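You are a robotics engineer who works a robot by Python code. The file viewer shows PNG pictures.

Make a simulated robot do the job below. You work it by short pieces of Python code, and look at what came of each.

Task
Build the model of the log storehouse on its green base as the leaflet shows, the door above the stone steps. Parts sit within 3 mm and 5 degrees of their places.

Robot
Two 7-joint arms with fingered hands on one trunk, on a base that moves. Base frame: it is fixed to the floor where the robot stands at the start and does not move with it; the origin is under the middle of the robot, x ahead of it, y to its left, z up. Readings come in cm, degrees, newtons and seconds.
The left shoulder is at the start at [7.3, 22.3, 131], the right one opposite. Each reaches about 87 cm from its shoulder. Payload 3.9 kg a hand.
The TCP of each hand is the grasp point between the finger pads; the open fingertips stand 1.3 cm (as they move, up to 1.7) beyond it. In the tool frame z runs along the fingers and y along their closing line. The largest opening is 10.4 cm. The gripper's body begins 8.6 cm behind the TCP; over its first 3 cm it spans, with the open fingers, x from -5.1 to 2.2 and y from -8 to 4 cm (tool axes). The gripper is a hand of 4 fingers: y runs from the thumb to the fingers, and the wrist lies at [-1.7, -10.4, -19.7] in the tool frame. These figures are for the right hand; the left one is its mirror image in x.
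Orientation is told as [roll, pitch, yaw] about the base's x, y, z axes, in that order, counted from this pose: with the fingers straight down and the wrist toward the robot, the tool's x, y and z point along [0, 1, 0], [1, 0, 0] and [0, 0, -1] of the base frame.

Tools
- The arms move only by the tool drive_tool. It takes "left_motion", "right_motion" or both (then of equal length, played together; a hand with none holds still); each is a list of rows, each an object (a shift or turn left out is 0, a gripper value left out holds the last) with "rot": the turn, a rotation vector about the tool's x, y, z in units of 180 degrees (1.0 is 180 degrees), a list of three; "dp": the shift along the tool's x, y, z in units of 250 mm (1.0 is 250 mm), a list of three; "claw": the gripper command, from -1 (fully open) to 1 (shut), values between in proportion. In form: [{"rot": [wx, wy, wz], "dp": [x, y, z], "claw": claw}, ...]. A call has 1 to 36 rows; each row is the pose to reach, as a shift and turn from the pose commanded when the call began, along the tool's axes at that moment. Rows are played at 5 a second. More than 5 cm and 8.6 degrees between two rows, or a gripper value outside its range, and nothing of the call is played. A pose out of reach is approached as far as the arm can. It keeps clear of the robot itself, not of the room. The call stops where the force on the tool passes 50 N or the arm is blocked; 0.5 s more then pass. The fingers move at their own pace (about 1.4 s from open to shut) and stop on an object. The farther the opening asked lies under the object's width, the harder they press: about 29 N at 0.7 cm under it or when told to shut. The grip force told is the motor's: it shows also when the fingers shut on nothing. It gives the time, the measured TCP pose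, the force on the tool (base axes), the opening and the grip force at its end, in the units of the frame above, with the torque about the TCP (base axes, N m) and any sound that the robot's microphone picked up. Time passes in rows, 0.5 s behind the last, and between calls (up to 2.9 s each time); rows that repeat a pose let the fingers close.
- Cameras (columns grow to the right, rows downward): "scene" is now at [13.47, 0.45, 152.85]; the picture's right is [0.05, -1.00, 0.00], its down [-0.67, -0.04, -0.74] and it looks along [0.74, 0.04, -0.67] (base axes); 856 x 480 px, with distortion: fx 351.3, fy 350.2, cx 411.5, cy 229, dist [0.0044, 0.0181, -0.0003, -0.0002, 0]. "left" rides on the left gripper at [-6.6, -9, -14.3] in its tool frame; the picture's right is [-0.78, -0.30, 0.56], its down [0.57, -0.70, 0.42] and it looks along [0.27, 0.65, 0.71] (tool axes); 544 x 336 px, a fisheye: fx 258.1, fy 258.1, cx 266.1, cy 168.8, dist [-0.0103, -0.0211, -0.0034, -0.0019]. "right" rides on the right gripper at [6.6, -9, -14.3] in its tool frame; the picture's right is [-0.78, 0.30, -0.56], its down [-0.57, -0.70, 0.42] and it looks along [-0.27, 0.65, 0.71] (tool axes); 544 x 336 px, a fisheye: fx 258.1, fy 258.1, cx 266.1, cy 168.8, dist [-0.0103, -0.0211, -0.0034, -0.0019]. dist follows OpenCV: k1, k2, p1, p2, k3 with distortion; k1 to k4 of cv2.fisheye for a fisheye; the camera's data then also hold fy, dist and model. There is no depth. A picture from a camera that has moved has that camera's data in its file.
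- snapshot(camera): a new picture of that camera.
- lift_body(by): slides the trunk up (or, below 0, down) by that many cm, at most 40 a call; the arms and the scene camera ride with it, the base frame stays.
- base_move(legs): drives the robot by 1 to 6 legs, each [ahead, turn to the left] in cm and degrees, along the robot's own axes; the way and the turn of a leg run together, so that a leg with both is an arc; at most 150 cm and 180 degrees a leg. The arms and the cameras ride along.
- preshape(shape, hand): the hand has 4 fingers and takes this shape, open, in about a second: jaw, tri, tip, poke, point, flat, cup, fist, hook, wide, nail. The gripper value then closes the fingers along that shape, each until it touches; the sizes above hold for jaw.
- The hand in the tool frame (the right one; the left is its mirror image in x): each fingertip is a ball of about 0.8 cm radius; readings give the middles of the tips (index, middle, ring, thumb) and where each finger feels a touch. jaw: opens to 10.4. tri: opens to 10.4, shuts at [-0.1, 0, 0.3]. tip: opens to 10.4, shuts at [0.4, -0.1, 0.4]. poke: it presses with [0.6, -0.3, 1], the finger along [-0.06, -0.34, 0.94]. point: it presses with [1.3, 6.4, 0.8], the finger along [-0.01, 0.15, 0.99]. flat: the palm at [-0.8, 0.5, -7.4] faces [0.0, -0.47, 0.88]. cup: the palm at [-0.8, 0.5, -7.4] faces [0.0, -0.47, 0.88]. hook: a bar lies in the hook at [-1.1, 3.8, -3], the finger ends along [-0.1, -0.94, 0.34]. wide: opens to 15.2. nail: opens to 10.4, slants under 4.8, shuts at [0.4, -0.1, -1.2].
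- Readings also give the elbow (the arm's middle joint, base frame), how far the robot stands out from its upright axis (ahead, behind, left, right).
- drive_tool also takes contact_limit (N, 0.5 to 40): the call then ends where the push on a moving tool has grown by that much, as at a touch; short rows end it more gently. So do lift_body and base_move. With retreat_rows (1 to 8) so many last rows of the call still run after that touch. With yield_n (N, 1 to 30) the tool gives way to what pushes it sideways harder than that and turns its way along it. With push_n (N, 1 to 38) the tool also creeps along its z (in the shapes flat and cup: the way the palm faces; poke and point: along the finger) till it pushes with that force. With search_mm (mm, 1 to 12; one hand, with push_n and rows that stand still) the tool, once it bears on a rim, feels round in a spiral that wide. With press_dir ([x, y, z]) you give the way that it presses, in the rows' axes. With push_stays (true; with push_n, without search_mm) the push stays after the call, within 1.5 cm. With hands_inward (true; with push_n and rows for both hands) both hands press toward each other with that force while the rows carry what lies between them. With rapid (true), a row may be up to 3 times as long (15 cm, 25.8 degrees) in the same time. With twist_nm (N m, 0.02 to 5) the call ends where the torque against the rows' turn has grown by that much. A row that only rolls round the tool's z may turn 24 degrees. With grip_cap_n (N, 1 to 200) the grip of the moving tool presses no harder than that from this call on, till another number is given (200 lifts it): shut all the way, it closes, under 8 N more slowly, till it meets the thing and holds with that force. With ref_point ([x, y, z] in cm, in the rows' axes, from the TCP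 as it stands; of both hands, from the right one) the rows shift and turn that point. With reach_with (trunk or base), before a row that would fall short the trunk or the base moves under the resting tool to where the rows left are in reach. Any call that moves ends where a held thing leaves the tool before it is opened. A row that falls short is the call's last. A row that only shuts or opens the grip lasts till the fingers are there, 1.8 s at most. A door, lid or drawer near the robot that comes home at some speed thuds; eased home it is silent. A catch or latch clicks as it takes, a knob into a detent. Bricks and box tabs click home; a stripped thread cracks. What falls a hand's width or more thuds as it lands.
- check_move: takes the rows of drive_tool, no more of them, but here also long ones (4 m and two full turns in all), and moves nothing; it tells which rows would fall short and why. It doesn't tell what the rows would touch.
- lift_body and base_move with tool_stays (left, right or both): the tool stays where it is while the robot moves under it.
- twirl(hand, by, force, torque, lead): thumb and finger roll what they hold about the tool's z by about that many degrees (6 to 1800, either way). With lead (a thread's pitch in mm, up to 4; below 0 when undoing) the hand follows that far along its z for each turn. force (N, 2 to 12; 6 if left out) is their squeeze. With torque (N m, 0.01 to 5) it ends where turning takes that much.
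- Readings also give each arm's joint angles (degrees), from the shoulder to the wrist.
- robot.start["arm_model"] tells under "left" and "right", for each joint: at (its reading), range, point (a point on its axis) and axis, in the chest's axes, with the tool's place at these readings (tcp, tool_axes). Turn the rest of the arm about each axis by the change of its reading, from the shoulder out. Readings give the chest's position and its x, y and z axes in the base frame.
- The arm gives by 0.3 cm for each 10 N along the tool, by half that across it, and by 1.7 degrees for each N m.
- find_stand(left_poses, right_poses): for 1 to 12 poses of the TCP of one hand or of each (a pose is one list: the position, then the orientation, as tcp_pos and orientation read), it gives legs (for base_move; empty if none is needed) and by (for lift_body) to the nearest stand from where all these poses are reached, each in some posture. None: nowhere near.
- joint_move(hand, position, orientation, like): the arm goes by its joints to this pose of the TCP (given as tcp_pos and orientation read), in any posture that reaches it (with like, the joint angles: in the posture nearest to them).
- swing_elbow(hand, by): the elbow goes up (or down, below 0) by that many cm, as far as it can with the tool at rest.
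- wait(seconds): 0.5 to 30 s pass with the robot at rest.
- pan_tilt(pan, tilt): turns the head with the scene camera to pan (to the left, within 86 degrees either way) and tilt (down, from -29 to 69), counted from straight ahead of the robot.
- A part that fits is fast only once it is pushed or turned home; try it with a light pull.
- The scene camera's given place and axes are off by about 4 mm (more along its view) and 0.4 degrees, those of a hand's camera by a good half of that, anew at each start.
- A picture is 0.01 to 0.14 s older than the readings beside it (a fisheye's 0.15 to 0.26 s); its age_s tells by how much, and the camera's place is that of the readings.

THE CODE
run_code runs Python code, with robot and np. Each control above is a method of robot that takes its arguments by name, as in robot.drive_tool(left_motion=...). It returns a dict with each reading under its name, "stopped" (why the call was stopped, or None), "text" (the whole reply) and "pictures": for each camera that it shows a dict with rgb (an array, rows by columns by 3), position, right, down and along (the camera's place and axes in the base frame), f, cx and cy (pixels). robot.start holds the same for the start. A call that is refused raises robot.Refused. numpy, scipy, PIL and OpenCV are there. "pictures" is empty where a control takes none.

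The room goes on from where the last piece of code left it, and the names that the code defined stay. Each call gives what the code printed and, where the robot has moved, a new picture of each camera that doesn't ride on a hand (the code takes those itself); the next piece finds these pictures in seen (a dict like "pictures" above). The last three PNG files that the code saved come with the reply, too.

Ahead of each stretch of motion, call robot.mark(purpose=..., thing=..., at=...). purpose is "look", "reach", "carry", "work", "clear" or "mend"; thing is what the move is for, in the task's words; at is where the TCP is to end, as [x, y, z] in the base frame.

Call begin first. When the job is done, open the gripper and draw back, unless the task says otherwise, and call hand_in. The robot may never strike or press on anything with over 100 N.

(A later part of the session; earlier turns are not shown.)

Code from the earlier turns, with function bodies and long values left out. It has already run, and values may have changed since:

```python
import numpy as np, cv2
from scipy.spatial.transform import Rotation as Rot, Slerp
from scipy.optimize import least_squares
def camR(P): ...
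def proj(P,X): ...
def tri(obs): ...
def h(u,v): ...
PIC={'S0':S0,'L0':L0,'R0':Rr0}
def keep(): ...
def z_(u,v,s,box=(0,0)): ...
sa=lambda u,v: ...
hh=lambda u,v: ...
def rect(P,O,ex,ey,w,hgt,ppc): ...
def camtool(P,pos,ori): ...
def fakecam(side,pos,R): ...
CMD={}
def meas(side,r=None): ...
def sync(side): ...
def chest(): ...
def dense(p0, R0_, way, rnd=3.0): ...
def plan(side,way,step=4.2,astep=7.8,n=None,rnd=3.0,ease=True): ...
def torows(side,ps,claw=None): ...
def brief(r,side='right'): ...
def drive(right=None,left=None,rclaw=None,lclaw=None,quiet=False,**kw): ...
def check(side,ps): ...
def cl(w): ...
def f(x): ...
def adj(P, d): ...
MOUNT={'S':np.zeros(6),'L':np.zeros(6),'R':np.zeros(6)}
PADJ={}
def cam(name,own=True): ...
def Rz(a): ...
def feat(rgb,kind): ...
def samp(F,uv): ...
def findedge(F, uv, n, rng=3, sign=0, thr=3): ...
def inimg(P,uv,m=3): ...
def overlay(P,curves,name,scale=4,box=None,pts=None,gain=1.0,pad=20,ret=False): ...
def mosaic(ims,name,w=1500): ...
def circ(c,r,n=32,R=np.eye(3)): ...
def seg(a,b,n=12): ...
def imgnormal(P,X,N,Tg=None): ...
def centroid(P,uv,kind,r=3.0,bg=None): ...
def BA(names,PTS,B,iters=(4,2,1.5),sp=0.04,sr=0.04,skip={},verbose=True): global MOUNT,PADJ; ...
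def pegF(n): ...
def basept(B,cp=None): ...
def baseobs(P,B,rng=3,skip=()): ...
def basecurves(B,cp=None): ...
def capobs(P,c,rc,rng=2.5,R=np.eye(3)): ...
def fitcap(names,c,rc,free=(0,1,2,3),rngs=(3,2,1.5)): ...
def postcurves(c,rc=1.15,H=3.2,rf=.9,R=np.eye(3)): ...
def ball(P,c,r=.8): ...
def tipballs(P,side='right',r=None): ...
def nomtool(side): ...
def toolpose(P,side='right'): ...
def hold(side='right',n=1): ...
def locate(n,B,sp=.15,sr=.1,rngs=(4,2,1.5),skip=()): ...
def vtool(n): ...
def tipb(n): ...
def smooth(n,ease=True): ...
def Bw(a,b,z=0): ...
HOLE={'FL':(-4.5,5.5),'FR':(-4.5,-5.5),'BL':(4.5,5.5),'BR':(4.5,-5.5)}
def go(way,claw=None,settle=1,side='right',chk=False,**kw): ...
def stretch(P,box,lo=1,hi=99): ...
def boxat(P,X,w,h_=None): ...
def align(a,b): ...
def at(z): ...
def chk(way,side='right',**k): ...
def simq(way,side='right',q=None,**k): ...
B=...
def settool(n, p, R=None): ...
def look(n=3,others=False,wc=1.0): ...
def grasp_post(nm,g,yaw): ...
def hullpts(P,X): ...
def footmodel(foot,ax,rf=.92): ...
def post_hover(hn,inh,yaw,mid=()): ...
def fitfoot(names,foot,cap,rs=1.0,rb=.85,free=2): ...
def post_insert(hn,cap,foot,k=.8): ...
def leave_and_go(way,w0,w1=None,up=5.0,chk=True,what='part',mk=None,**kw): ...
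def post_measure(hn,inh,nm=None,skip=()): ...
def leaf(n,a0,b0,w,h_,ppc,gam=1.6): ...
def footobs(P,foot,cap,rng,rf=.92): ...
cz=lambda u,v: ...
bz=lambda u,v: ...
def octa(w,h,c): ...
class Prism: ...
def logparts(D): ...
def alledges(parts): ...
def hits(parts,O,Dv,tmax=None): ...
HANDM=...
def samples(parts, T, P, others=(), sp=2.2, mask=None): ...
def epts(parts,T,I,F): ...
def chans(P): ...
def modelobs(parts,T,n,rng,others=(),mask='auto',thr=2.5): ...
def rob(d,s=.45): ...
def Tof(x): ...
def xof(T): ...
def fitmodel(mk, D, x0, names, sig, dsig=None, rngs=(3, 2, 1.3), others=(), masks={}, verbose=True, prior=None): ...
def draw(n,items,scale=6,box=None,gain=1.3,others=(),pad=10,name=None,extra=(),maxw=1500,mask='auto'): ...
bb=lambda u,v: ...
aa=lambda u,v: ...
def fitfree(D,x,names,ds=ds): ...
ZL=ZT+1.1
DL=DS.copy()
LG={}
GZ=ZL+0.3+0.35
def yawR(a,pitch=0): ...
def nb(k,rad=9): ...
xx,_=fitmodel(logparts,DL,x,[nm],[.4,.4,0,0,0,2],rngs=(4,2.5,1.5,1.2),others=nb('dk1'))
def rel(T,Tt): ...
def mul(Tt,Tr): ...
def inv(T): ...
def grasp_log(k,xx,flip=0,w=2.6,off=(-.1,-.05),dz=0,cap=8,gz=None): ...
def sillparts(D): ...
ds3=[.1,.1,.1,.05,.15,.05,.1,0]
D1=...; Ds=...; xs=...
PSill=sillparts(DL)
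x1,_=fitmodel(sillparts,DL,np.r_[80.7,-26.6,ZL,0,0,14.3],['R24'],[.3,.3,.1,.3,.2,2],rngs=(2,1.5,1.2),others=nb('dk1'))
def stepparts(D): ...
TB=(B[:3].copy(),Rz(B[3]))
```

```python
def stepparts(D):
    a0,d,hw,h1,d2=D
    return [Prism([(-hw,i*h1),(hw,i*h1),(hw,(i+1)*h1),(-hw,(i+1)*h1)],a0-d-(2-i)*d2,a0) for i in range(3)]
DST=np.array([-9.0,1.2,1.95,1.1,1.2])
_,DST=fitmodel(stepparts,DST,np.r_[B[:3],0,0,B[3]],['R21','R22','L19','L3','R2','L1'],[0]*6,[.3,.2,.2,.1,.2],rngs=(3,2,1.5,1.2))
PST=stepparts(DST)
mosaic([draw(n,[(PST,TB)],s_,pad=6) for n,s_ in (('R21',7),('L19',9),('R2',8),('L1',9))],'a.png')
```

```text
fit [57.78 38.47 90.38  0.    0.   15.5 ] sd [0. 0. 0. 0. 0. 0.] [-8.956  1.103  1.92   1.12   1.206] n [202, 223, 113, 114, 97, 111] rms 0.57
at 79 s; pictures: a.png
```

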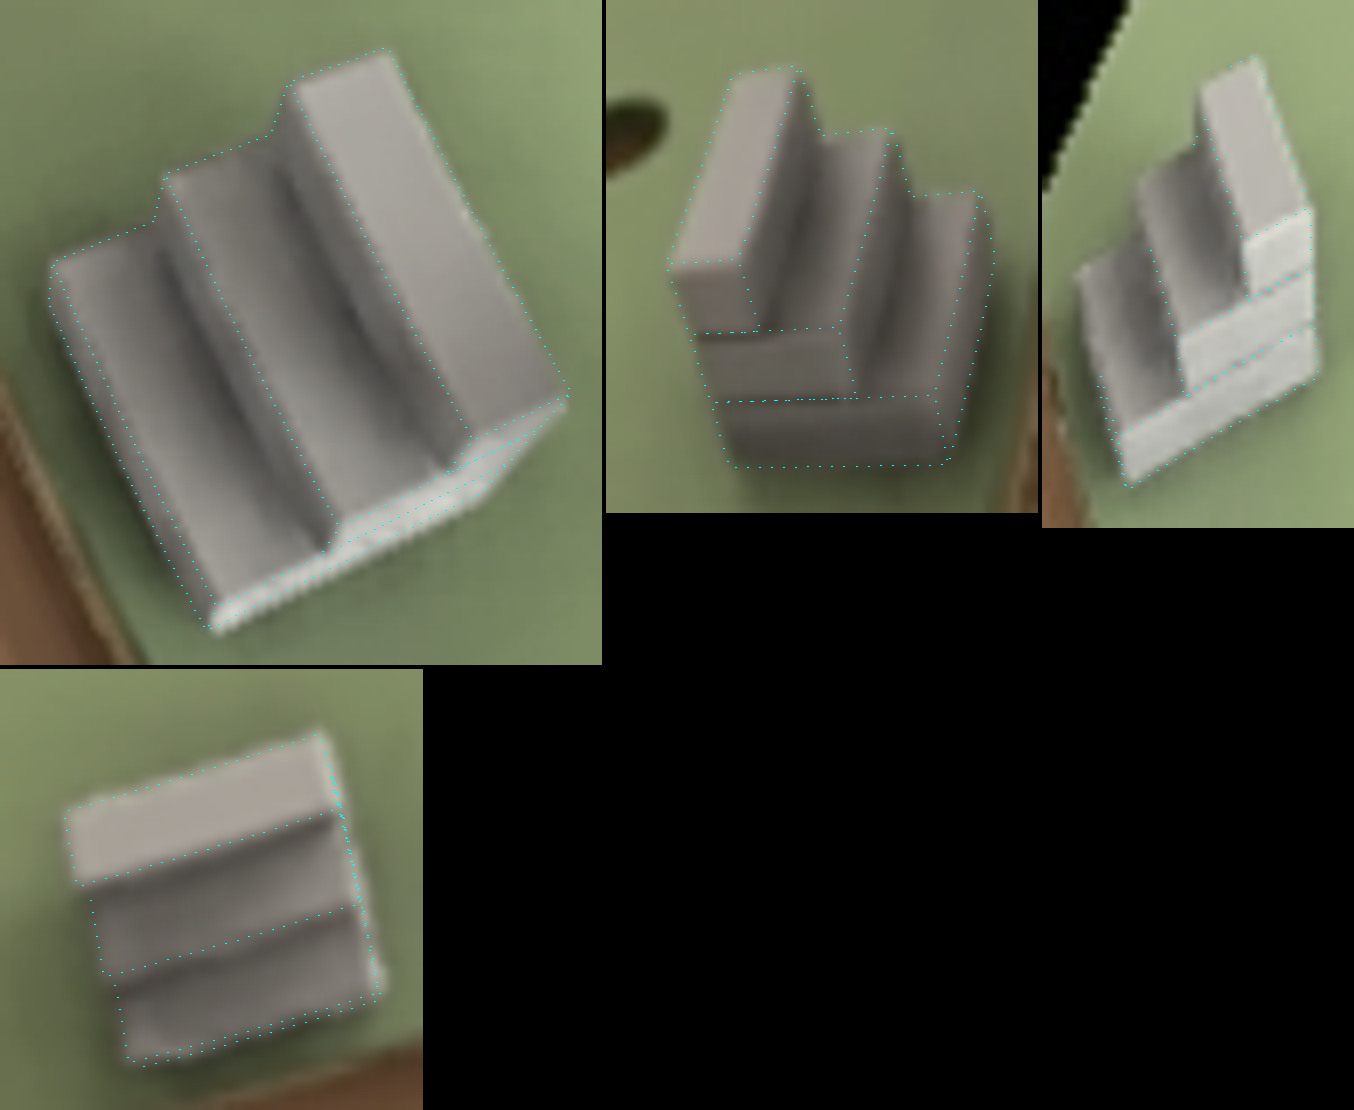

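```python
def Tsite(a,b,z,yaw=0): return Bw(a,b,z),Rz(B[3]+yaw)
def insite(T):
    return np.r_[Rz(B[3]).T@(T[0]-B[:3]),Rot.from_matrix(Rz(B[3]).T@T[1]).as_euler('xyz',degrees=True)]
an=np.arange(16)*2*np.pi/16; disc=lambda r:np.stack([np.cos(an),np.sin(an)],1)*r/np.cos(np.pi/32)
PPOST=[Prism(disc(1.2),2.15,2.6)]; RZX=np.array([[0,0,-1],[0,1,0],[1,0,0.]])
POSTS=[(PPOST,(Bw(*HOLE[k]),Rz(B[3])@RZX)) for k in HOLE]
BUILT={}   # name: (parts,T)
def scene_items(): return [(PST,TB)]+POSTS+list(BUILT.values())
def locate2(n,occ=(),sp=.15,sr=.1,rngs=(3,2,1.3),d0=None,verbose=True,wb=.5):
    d0=PADJ.get(n,np.zeros(6)).copy() if d0 is None else d0; d=d0.copy(); m=MOUNT[n[0]]; items=scene_items()
    for rng in rngs:
        PADJ[n]=d; P=cam(n); i,e,nn=baseobs(P,B,rng,(0,1,2,3)); X,_,ID=basept(B,P['position']); X=X[i]; ok=np.ones(len(i),bool)
        for pr,(po,Ro) in items+list(occ):
            O=(X-po)@Ro; ok&=~hits(pr,O,Ro.T@(P['position']-po)-O)
        if n[0]=='R' and len(i): ok&=~HANDM.contains_points(e)
        Xs=[X[ok]];Es=[e[ok]];Ns=[nn[ok]];Ws=[np.full(ok.sum(),1.5)]
        for j,(pr,T) in enumerate(items):
            I,F,e,nn,wg=modelobs(pr,T,n,rng,[it for q,it in enumerate(items) if q!=j]+list(occ))
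            if len(I): Xs.append(epts(pr,T,I,F)[0]);Es.append(e);Ns.append(nn);Ws.append(wg*(1 if j<5 else wb))
        X,E,N,Wg=map(np.concatenate,(Xs,Es,Ns,Ws))
        def res(d): return np.r_[rob(((proj(adj(PIC[n],m+d),X)-E)*N).sum(1),max(.4,rng/3.5))*np.sqrt(Wg)/.6,(d-d0)/np.array([sp]*3+[sr]*3)]
        s=least_squares(res,d,method='lm'); d=s.x
    PADJ[n]=d; M=camR(PIC[n]); sd=np.sqrt(np.diag(M.T@np.linalg.inv(s.jac.T@s.jac)[:3,:3]@M))
    if verbose: print(n,'loc shift',(M.T@(d-d0)[:3]).round(2),'rot',(M.T@(d-d0)[3:]).round(2),'sd',sd.round(2),'n',ok.sum(),len(X),'rms',np.sqrt(np.mean(s.fun**2)).round(2))
def tool_for(k,T): return mul(T,inv(LG[k]['inh']))
def carry(k,T,mid,hover,what,up=5,lift=None,**kw):
    p,R=CMD['right']; pt,Rt=tool_for(k,T); LG[k]['target']=T
    robot.mark(purpose='carry',thing=what,at=pt.round(1).tolist())
    way=[(p+[0,0,up],R)]+list(mid)+[(pt+[0,0,hover+2.5],Rt),(pt+[0,0,hover],Rt)]
    ps,ii=plan('right',way,rnd=kw.pop('rnd',3),**kw); ps=ps+[ps[-1]]
    t=robot.check_move(right_motion=torows('right',ps if len(ps)<=36 else [ps[int(round(i))] for i in np.linspace(0,len(ps)-1,36)]))['text']
    if 'every row is in reach' not in t: print(t); raise Exception('check')
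    if len(ps)>36:
        h_=len(ps)//2; r=drive(right=ps[:h_],quiet=True); assert not r['stopped']; ps=ps[h_:]
    return drive(right=ps)
LREF=[None]
def measure(k,nm=None,sig=(.2,.15,.15,1.5,1.5,1.5),rngs=(3,2,1.3),useL=True,lbox=None):
    nm=nm or look(others=True,n=6); n2='L'+nm[1:]; G=LG[k]
    T0=mul(vtool(nm),G['inh']); locate2(nm,[(G['parts'],T0)]); CMD['right']=vtool(nm); T0=mul(vtool(nm),G['inh'])
    if LREF[0]: # the left camera stands still: start from its last pose
        Pl=cam(LREF[0],True); P0=cam(n2,False); M=camR(P0); PADJ[n2]=np.r_[M@(Pl['position']-P0['position']),np.degrees(Rot.from_matrix(M@camR(Pl).T).as_rotvec())]
    locate2(n2,[(G['parts'],T0)],sp=.06,sr=.06,rngs=(2,1.3)); LREF[0]=n2
    x,_=fitmodel(G.get('mk',logparts),G['D'],xof(T0),[nm,n2] if useL else [nm],sig,rngs=rngs,others=scene_items(),verbose=True)
    T=Tof(x); G['inh']=rel(T,vtool(nm)); G['now']=T
    print('in hand',G['inh'][0].round(2),'| off target',np.r_[G['target'][1].T@(T[0]-G['target'][0]),Rot.from_matrix(G['target'][1].T@T[1]).as_euler('xyz',degrees=True)].round(2))
    its=[(G['parts'],T)]+scene_items()
    draw(nm,its,4.2,box=(70,50,420,336),name='a.png',gain=1.5); draw(n2,its,6.5,box=lbox or (315,85,535,275),name='b.png',gain=1.6)
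    return nm
ZS=3.7
carry('dk1',Tsite(0,5.5,ZS),[([79,-18,100.5],yawR(104)),([76,-4,101.5],yawR(104)),([64,22,100],yawR(105))],1.3,'first dark sill log onto the left posts')
nm=measure('dk1')
```

```text
t 83.3 stop None | right [56.16, 43.52, 96.45] [0.0, -0.2, 105.2] F [-0.4, 0.0, 0.5] T [-0.01, 0.0, 0.0] w 1.5 f 7.8
   q [44.4, 11.7, -60.6, 78.3, 49.9, -52.1, -9.8] elbow [56.82, -0.89, 119.64] tips [[0.81, 1.47, 0.39], [-1.13, 1.45, 0.29], [-3.08, -0.51, -6.43], [-0.03, -1.52, 0.31]] chest z 138.99
   > right_touch: [[0.86, 0.88, 0.38], [-1.06, 0.92, 0.28], -, [0.01, -0.9, 0.28]]
   > right joints allow a turn about the tool's z of: [70.0, -50.0]
   meas-cmd [-0.11 -0.08  0.25] [0.14 0.14 0.09]
R25 tool [56.3  43.46 96.51] [ -0.07  -0.18 105.26]  vs cmd [ 0.04 -0.14  0.31] [0.14 0.06 0.15]
R25 loc shift [0.08 0.06 0.27] rot [ 0.02 -0.08 -0.05] sd [0.03 0.03 0.03] n 23 237 rms 0.55
L25 loc shift [0.01 0.03 0.02] rot [-0.02 -0.01 -0.02] sd [0.03 0.04 0.04] n 30 220 rms 0.45
fit [56.34 43.74 95.86 -2.67  0.16 14.99] sd [0.01 0.01 0.01 0.36 0.1  0.07]  n [255, 177] rms 0.54
in hand [-0.03  0.13  0.8 ] | off target [ 0.02 -0.04  1.78 -2.67  0.16 -0.51]
at 83 s; pictures: scene, a.png, b.png
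```

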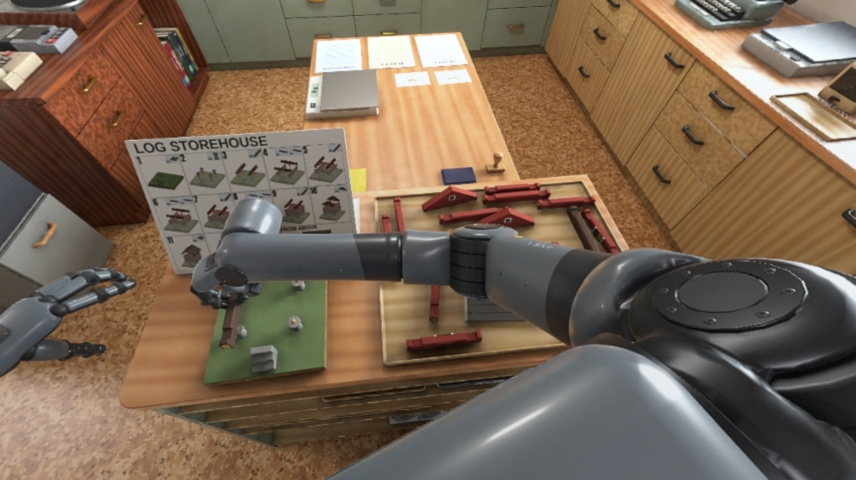

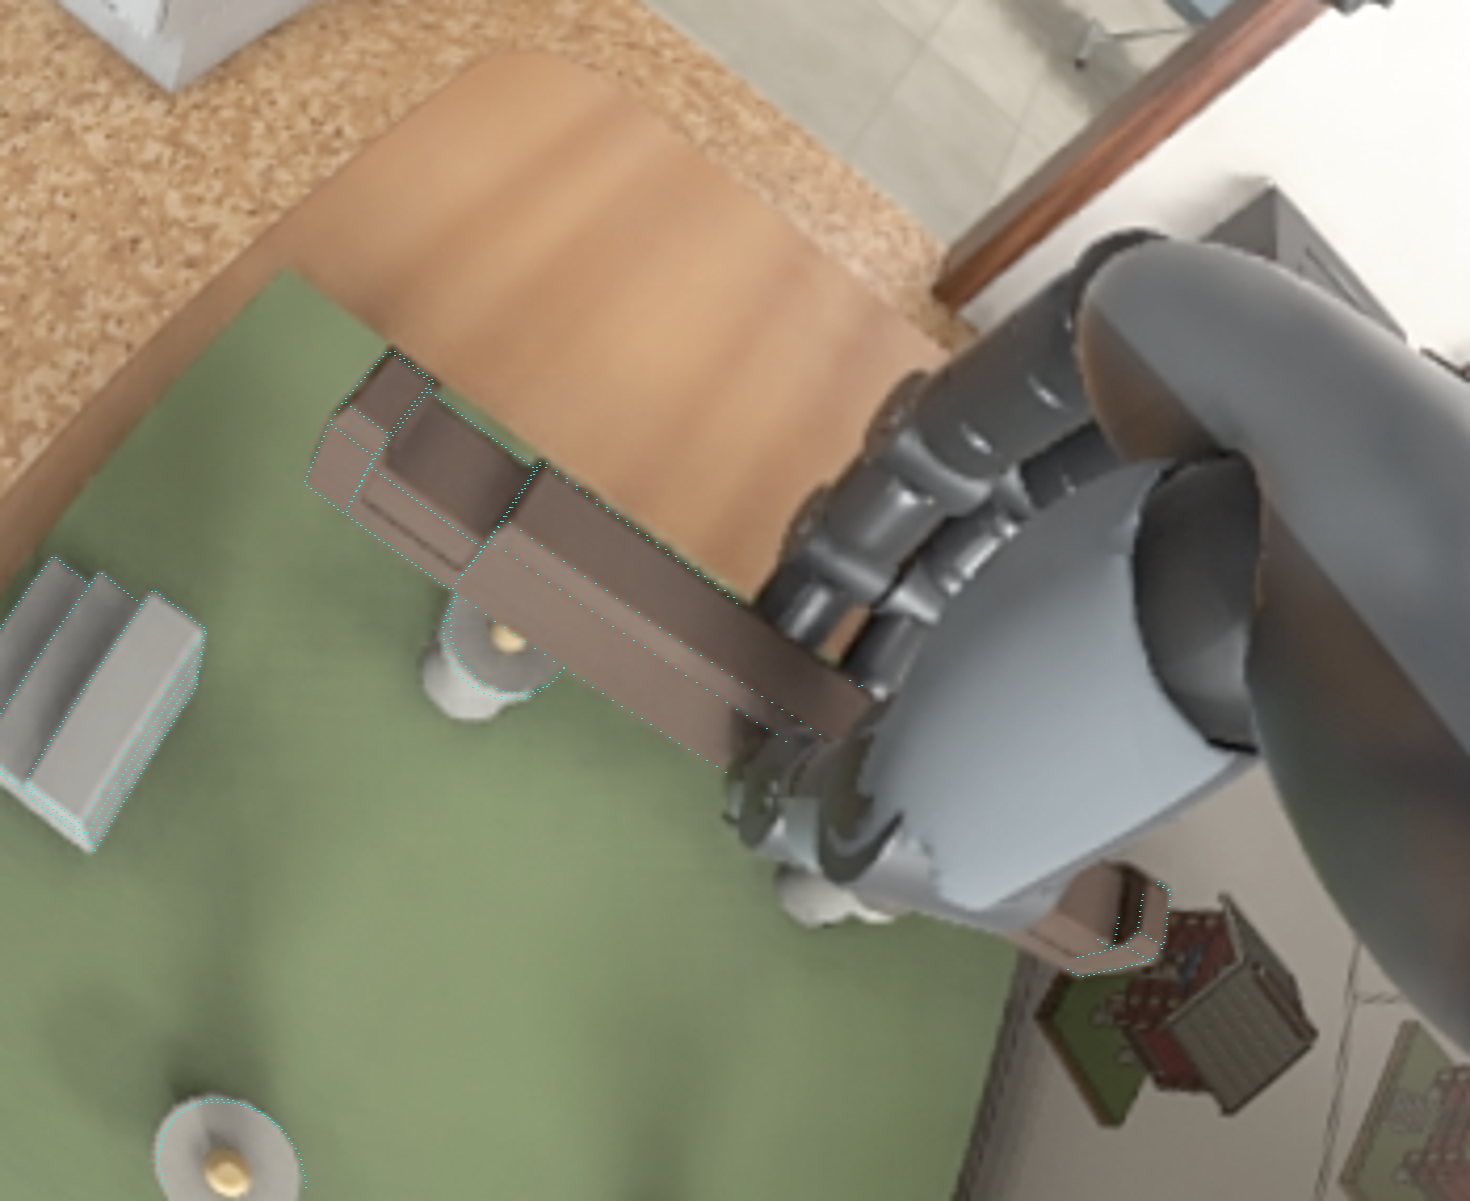

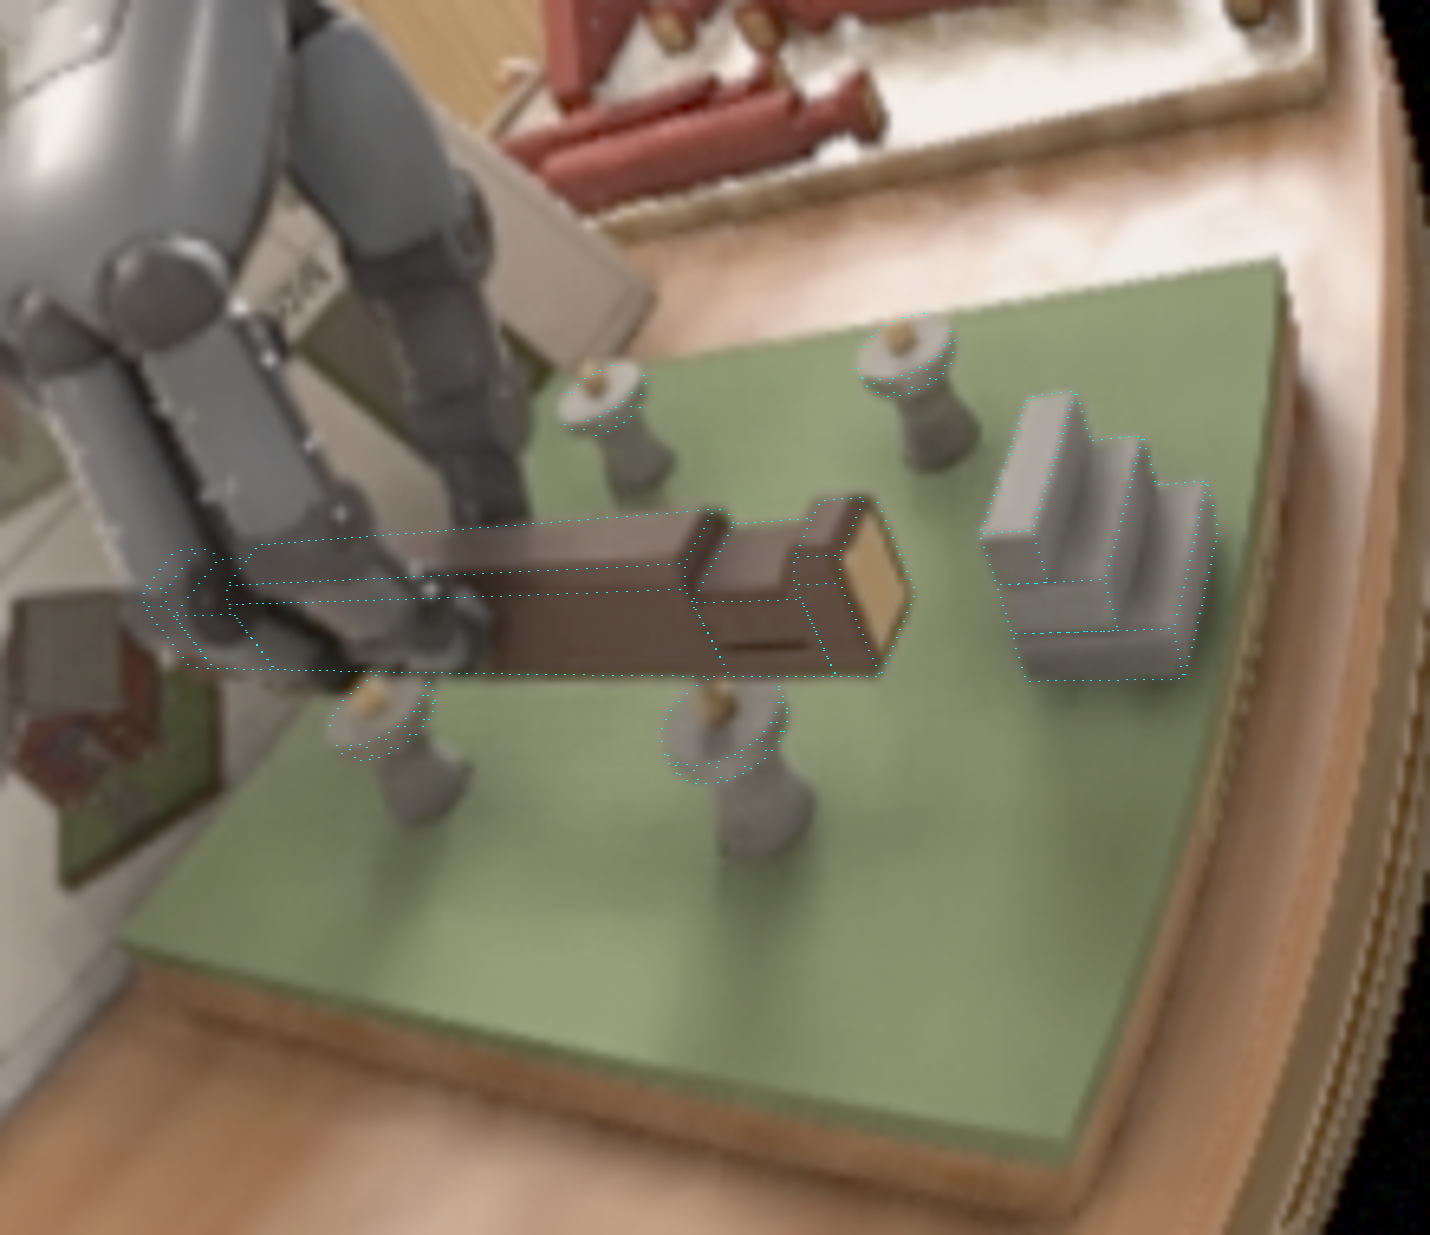

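```python
def place(k,kroll=.5,over=.45,limit=3.5,adjust=(0,0,0),stepz=.3,fast_to=.9,**kw):
    G=LG[k]; Tt=G['target']; Tn=G['now']; off=Tt[1].T@(Tn[0]-Tt[0]); e=Rot.from_matrix(Tt[1].T@Tn[1]).as_euler('xyz',degrees=True)
    Rw=Tt[1]@Rot.from_euler('x',e[0]*(1-kroll),degrees=True).as_matrix(); p0=Tt[0]+Tt[1]@np.array(adjust,float)
    zs=[max(off[2]-.35,fast_to)]+([fast_to] if off[2]-.35>fast_to+.15 else [])+list(np.arange(fast_to-stepz,-over-.01,-stepz))
    ps=[tool_for(k,(p0+[0,0,z],Rw)) for z in zs]
    r=drive(right=ps+[ps[-1]],contact_limit=limit,**kw)
    return r
def check_placed(k,**kw):
    return measure(k,sig=(.2,.15,.25,2.5,2,1.5),**kw)
r=place('dk1',over=.6)
nm=check_placed('dk1')
```

```text
t 85.1 stop stopped in row 6 (right hand): the force on the tool changed by as much as was asked; the commanded pose now lies on the row's line, as far along as the tool got | right [56.37, 43.74, 95.0] [-0.3, -1.5, 105.7] F [-0.1, 0.8, 0.3] T [-0.02, -0.01, 0.0] w 1.44 f 7.9
   q [43.4, 11.4, -61.0, 76.6, 50.4, -49.2, -12.2] elbow [56.28, -1.28, 119.03] tips [[0.75, 1.33, 0.4], [-1.11, 1.34, 0.31], [-2.94, -0.47, -6.43], [-0.04, -1.56, 0.29]] chest z 138.99
   > right_touch: [[0.76, 0.93, 0.41], [-1.12, 0.78, 0.36], -, [-0.02, -0.83, 0.3]]
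   > right joints allow a turn about the tool's z of: [70.0, -50.0]
   > stopped in row 6 (right hand): the force on the tool changed by as much as was asked; the commanded pose now lies on the row's line, as far along as the tool got
   meas-cmd [0.05 0.13 0.73] [-0.01  0.02 -0.03]
   (synced)
R26 tool [56.22 43.54 95.13] [ -0.23  -1.48 105.79]  vs cmd [-0.15 -0.2   0.13] [-0.04  0.06  0.09]
R26 loc shift [ 0.06 -0.04 -0.04] rot [-0.02 -0.02  0.01] sd [0.02 0.02 0.02] n 30 295 rms 0.55
L26 loc shift [-0.03  0.07  0.01] rot [-0.01 -0.02 -0.01] sd [0.04 0.04 0.04] n 29 192 rms 0.45
fit [56.34 43.71 94.24 -1.79 -0.59 14.08] sd [0.01 0.01 0.01 0.38 0.1  0.07]  n [265, 157] rms 0.56
in hand [0.01 0.08 0.77] | off target [ 0.01 -0.07  0.16 -1.79 -0.59 -1.42]
at 85 s; pictures: scene, a.png, b.png
```

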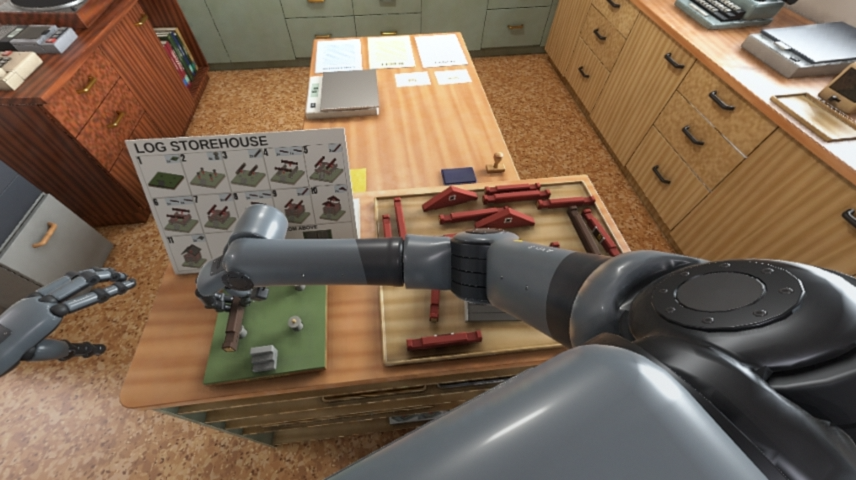

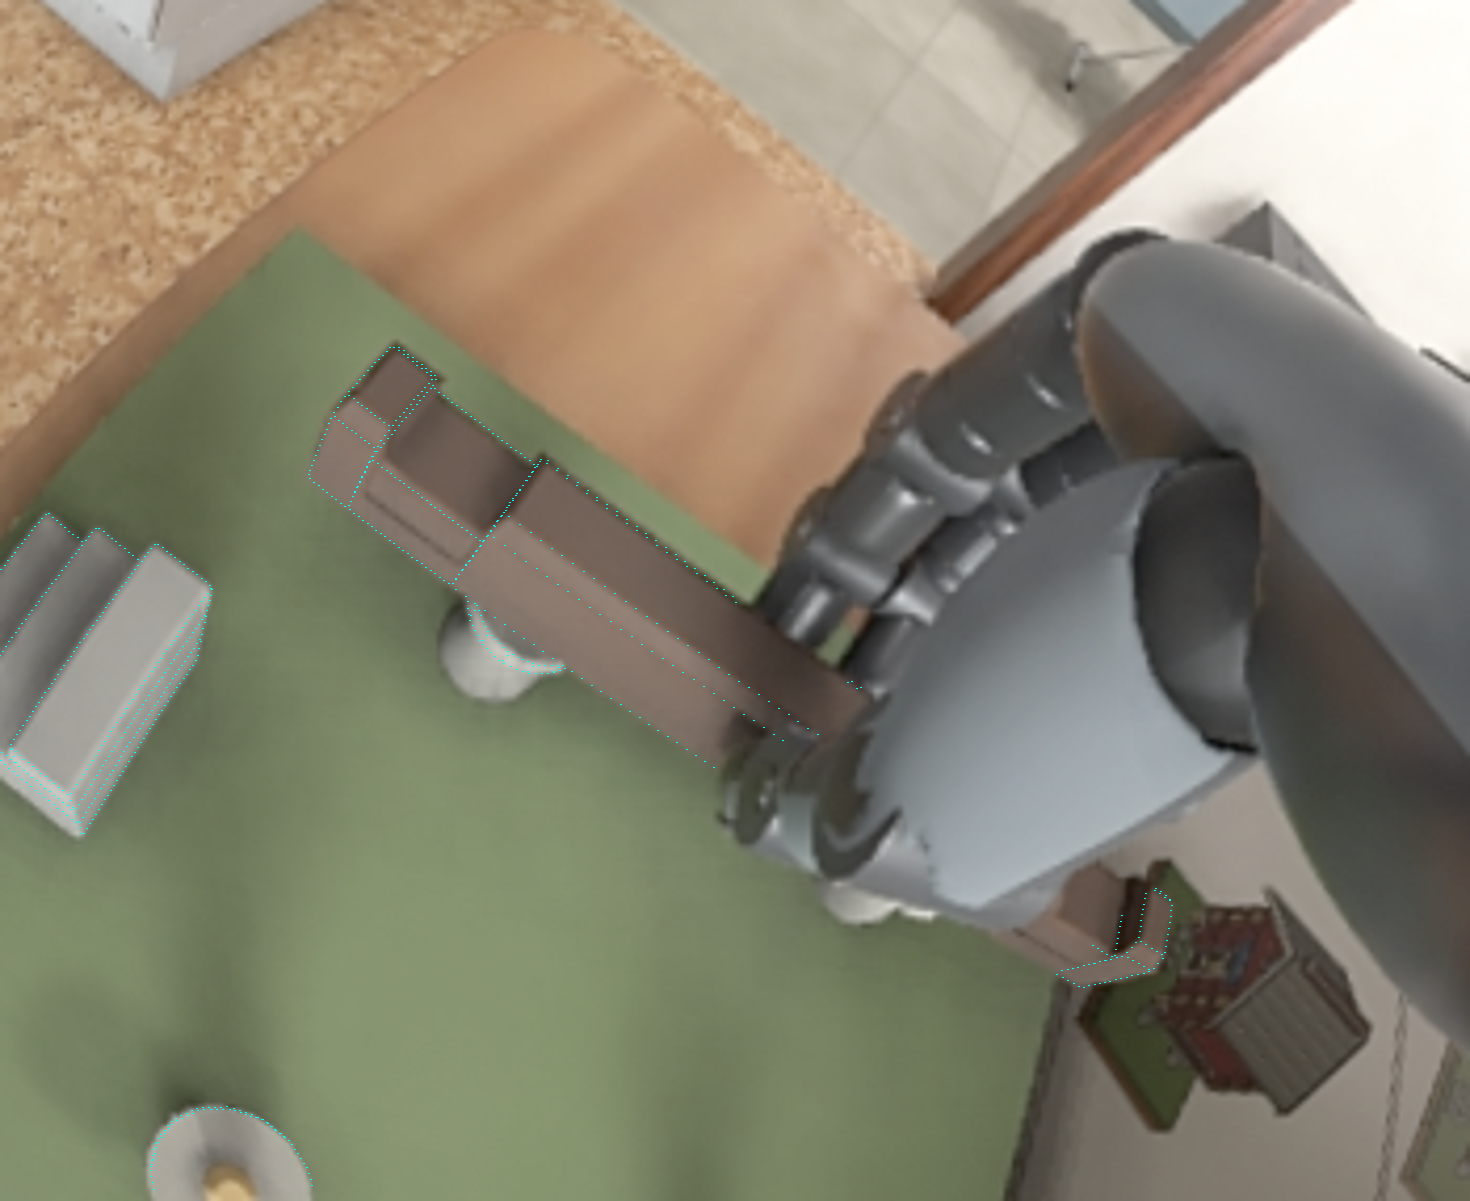

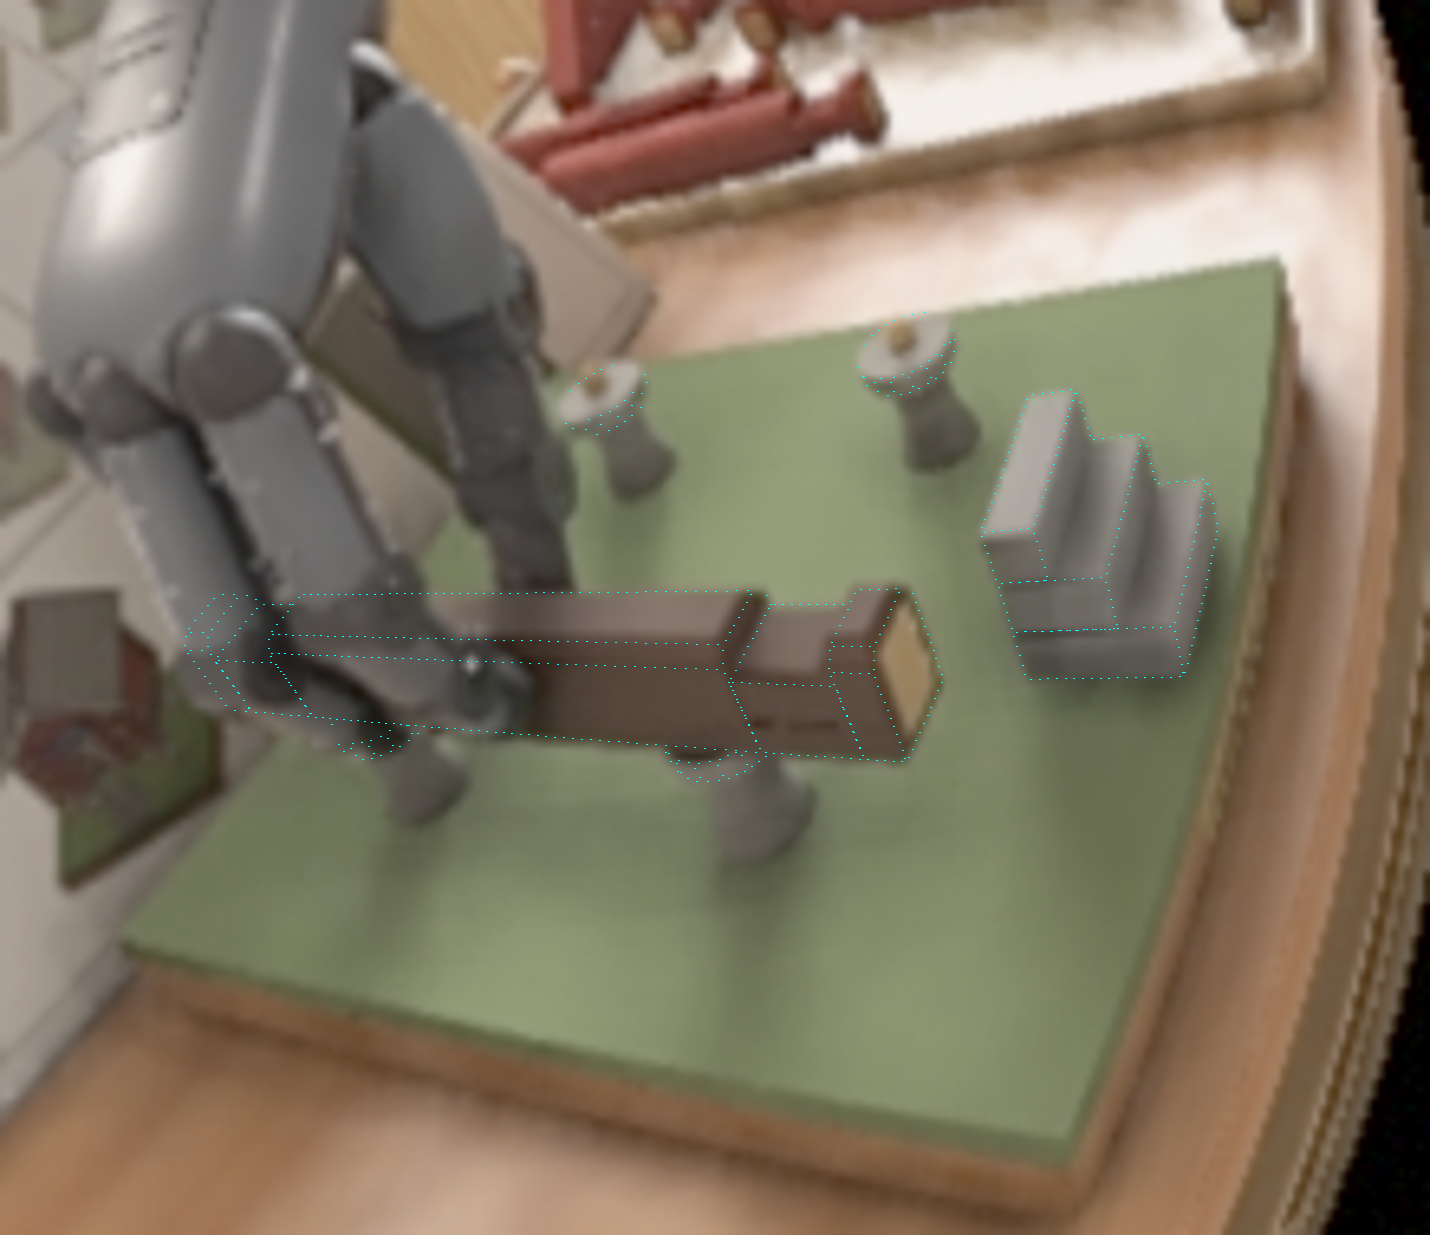

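```python
r=drive(right=hold(n=6),push_n=5)
nm=check_placed('dk1')
```

```text
t 86.4 stop None | right [56.23, 43.62, 94.96] [-0.4, -1.7, 105.7] F [-0.2, 0.1, 4.3] T [0.0, 0.01, -0.02] w 1.44 f 8.4
   q [43.3, 11.3, -61.0, 76.4, 50.4, -49.0, -12.3] elbow [56.4, -0.69, 119.08] tips [[0.8, 1.51, 0.42], [-1.11, 1.34, 0.31], [-2.94, -0.47, -6.43], [0.06, -1.48, 0.32]] chest z 138.96
   > left_mean force: [-0.04, 0.34, -0.01]
   > right_mean force: [-0.29, 0.62, 3.45]
   > right_touch: [[0.79, 0.84, 0.42], [-1.07, 0.84, 0.29], -, [0.02, -0.95, 0.29]]
   > right joints allow a turn about the tool's z of: [70.0, -50.0]
   meas-cmd [-0.14  0.01 -0.05] [ 0.27 -0.08 -0.1 ]
   (synced)
R27 tool [56.17 43.66 94.89] [ -0.37  -1.65 105.82]  vs cmd [-0.06  0.04 -0.07] [-0.05  0.02  0.12]
R27 loc shift [ 0.11 -0.04  0.02] rot [ 0.01 -0.05 -0.07] sd [0.02 0.02 0.02] n 31 294 rms 0.52
L27 loc shift [-0.03  0.01  0.03] rot [-0.02 -0.02 -0.04] sd [0.04 0.04 0.04] n 29 193 rms 0.49
fit [56.31 43.68 94.24 -2.2  -0.7  14.08] sd [0.01 0.01 0.01 0.41 0.11 0.08]  n [279, 162] rms 0.58
in hand [0.01 0.07 0.73] | off target [-0.02 -0.09  0.16 -2.2  -0.7  -1.41]
at 86 s; pictures: scene, a.png, b.png
```

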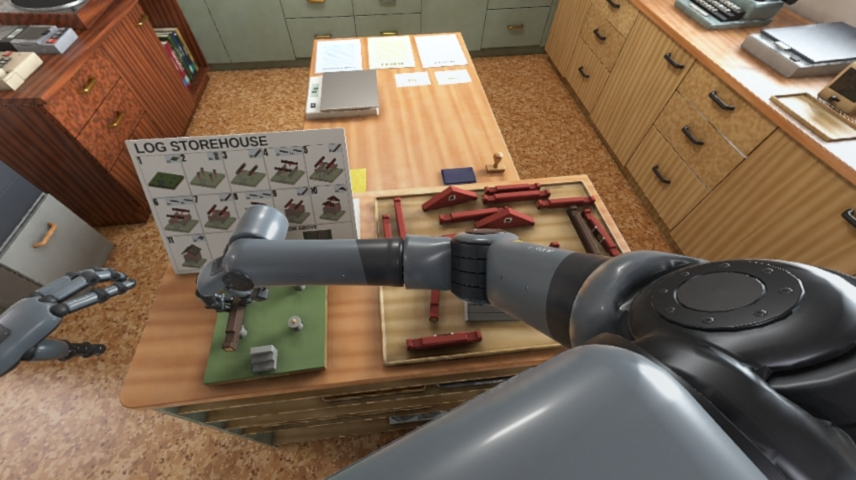

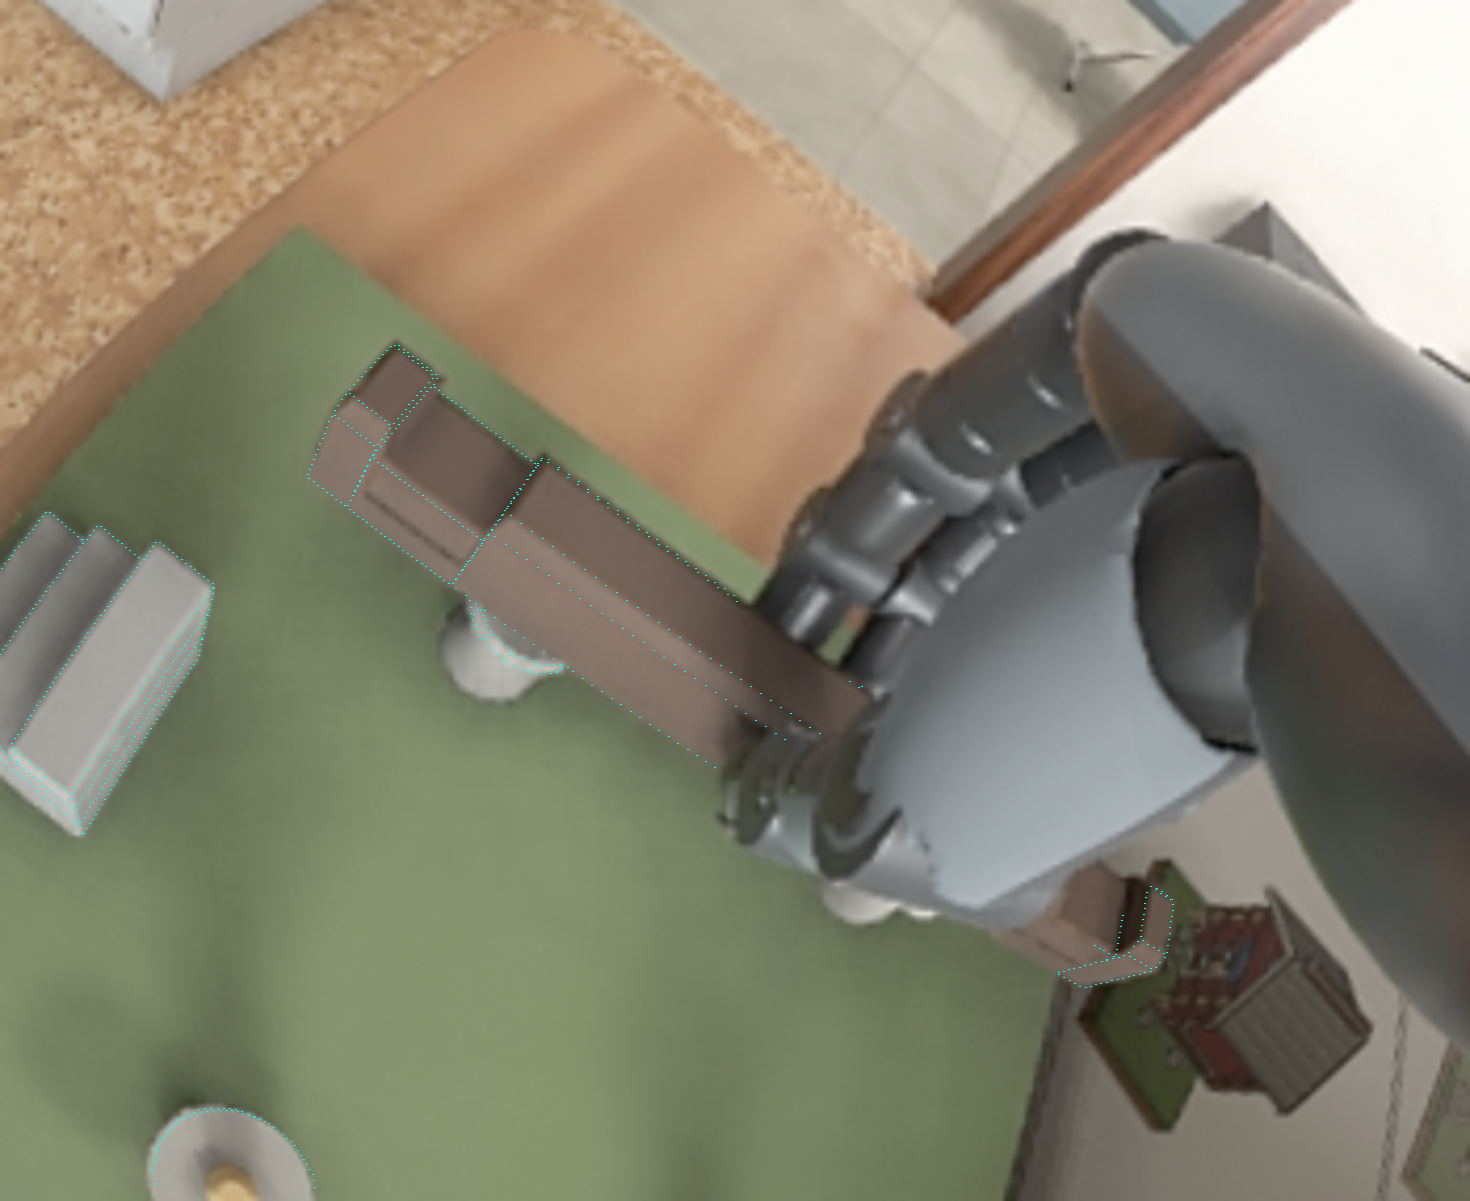

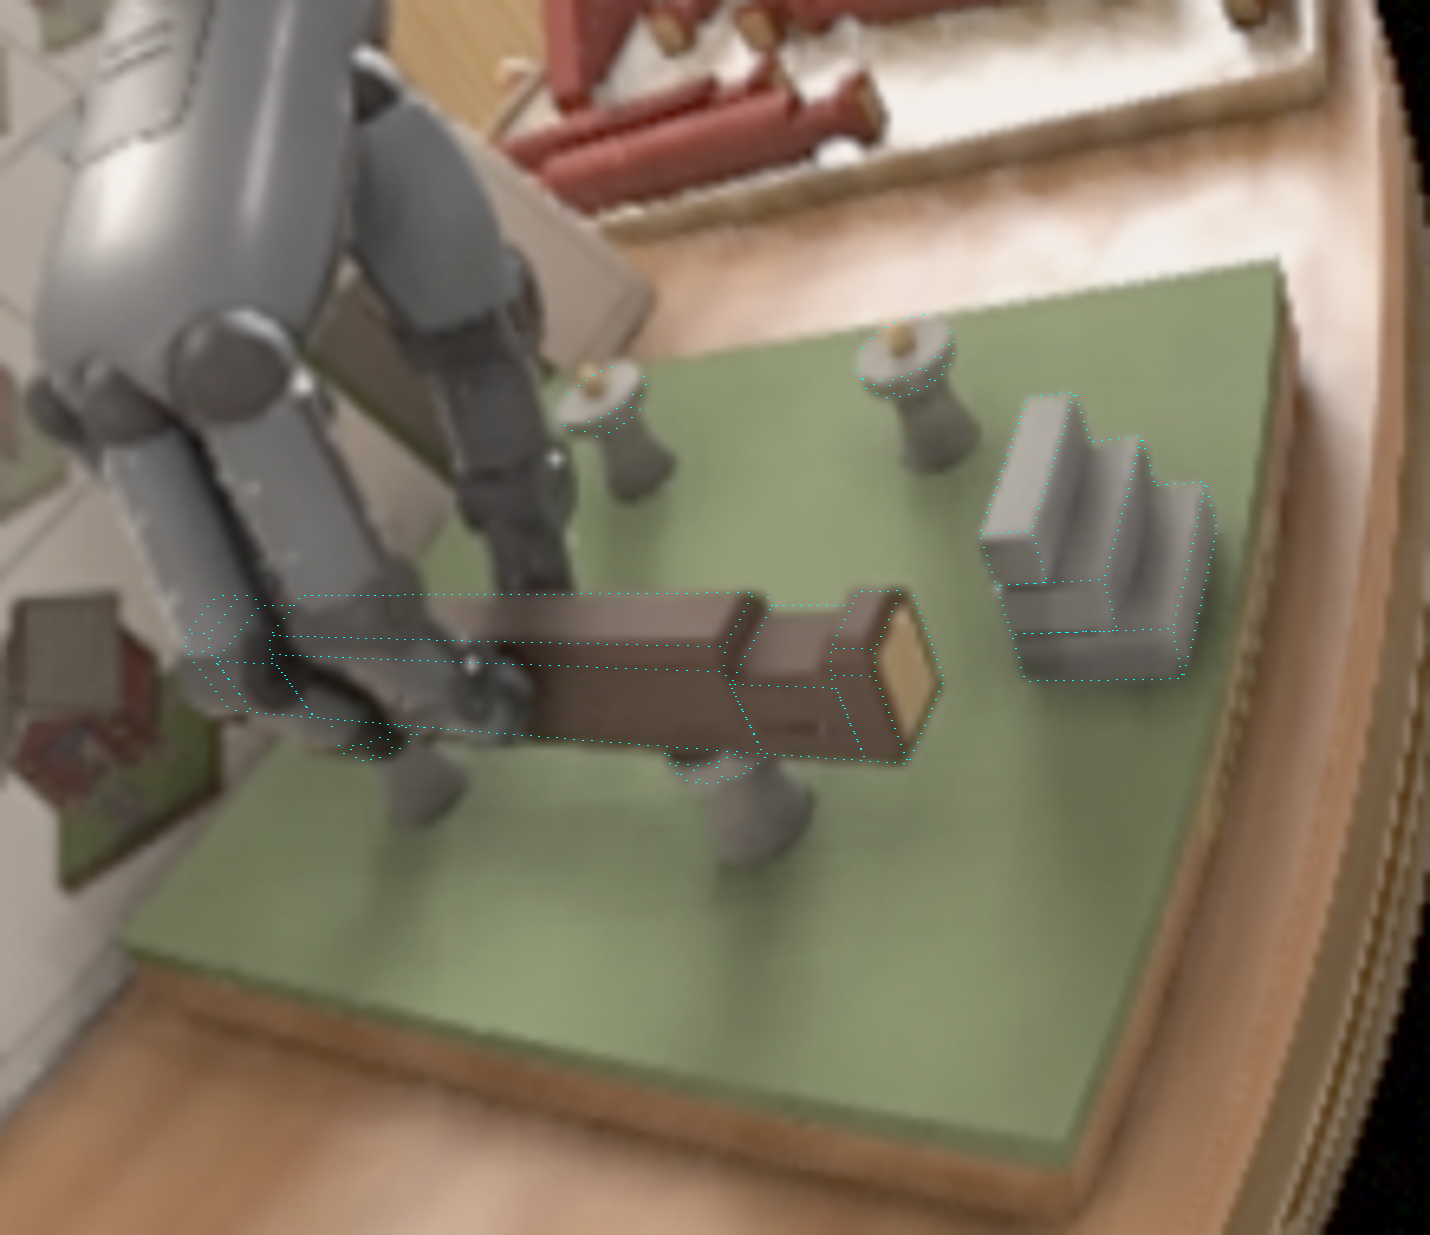

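```python
def gpose(xx,flip=0,lean=0,up=.3,off=(-.1,-.03),along=0):
    R=Rz(xx[5])@Rot.from_euler('y',-lean,degrees=True).as_matrix()@yawR(90+flip)
    return np.array(xx[:3])+[0,0,up]+Rz(xx[5])@[along,0,0]-R@np.array([off[0],off[1],.35]),R
def grasp_log(k,xx,w=2.6,cap=8,**gk):
    t,Ry=gpose(xx,**gk)
    ps,_=plan('right',[(t+[0,0,2.2],Ry),(t,Ry)],step=1.6,rnd=.8)
    r=drive(right=ps+[ps[-1]]*3,rclaw=[cl(w)]*len(ps)+[1,1,1],grip_cap_n=cap,contact_limit=8)
    n=look(others=False,n=5)
    x2,_=fitmodel(LG[k].get('mk',logparts),LG[k]['D'],xx,[n],[.3,.3,.08,.5,.3,2],rngs=(3,2,1.3),others=nb(k))
    LG[k]['inh']=rel(Tof(x2),vtool(n)); print('in hand',LG[k]['inh'][0].round(2),Rot.from_matrix(LG[k]['inh'][1]).as_euler('xyz',degrees=True).round(1))
    draw(n,[(LG[k]['parts'],Tof(x2))],4.5,box=(110,70,420,336),name='a.png',gain=1.5); return n
def inspect(keys,n,sig=(.2,.2,.2,2,2,2),scale=7,name='b.png',more=()):
    # fit placed parts in the standing cameras
    n2='L'+n[1:]; n3='S'+n[1:]
    Pl=cam(LREF[0],True); P0=cam(n2,False); M=camR(P0); PADJ[n2]=np.r_[M@(Pl['position']-P0['position']),np.degrees(Rot.from_matrix(M@camR(Pl).T).as_rotvec())]
    locate2(n2,sp=.06,sr=.06,rngs=(2,1.3),wb=.1); LREF[0]=n2; locate2(n3,sp=.1,sr=.06,rngs=(1.5,1.2),wb=.1)
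    for k in keys:
        G=LG[k]; oth=[(PST,TB)]+POSTS+[v for j,v in BUILT.items() if j!=k]
        x,_=fitmodel(G.get('mk',logparts),G['D'],xof(BUILT[k][1]),[n2,n3]+list(more),sig,rngs=(2,1.5,1.2),others=oth,verbose=False)
        T=Tof(x); G['seen']=T; print(k,'off target',np.r_[G['target'][1].T@(T[0]-G['target'][0]),Rot.from_matrix(G['target'][1].T@T[1]).as_euler('xyz',degrees=True)].round(2))
        BUILT[k]=(G['parts'],T)
    a=draw(n2,scene_items(),scale,box=(325,85,525,255),gain=1.6,name=name)
def done(k): BUILT[k]=(LG[k]['parts'],LG[k]['now']); LG[k]['x0']=LG[k]['x'].copy(); LG[k]['x']=xof(LG[k]['now'])
done('dk1')
g,Ry=gpose(LG['dk2']['x'],lean=18,up=.2)
way=[([64,20,101],yawR(103)),([77,-6,102],Ry),(g+[-1,2,9],Ry),(g+[0,0,4.2],Ry)]
p,R=CMD['right']; print(simq([(p+[0,0,5],R)]+way+[(g,Ry)],rnd=3)[::3].round(1)); print(chk([(p+[0,0,5],R)]+way+[(g,Ry)]))
```

```text
[[  43.9   12.2  -60.3   78.8   50.4  -50.9  -11.2    0.    56.9   -1.4  119.3]
 [  36.2   29.   -55.1  101.6   51.6  -57.9   -9.1    0.    59.5  -10.5  119.2]
 [  25.    47.7  -47.3  117.1   59.   -57.2  -14.4    0.    59.5  -21.3  121.2]
 [  11.5   66.8  -36.1  125.1   68.9  -48.8  -27.6    0.    57.3  -30.7  126.8]
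 [  -7.    83.7  -19.7  124.5   88.3  -36.2  -51.1    0.    54.1  -36.4  134.6]
 [ -27.2   81.3    3.9  112.6  108.8  -42.3  -82.3    0.    49.8  -39.   135. ]
 [ -25.3   74.9    9.6   91.3  117.4  -58.6 -103.1    0.    48.9  -38.8  132.3]
 [  -5.8   65.6    1.1   59.9  113.4  -71.4 -121.4    0.    52.7  -34.6  126.9]]
every row is in reach
right fingertips at the last pose, as now bent (base frame): [[84.9, -28.4, 89.6], [86.6, -28.1, 90.3], [86.8, -29.9, 97.4], [86.3, -31.2, 90.0]]
at 86 s; pictures: scene
```

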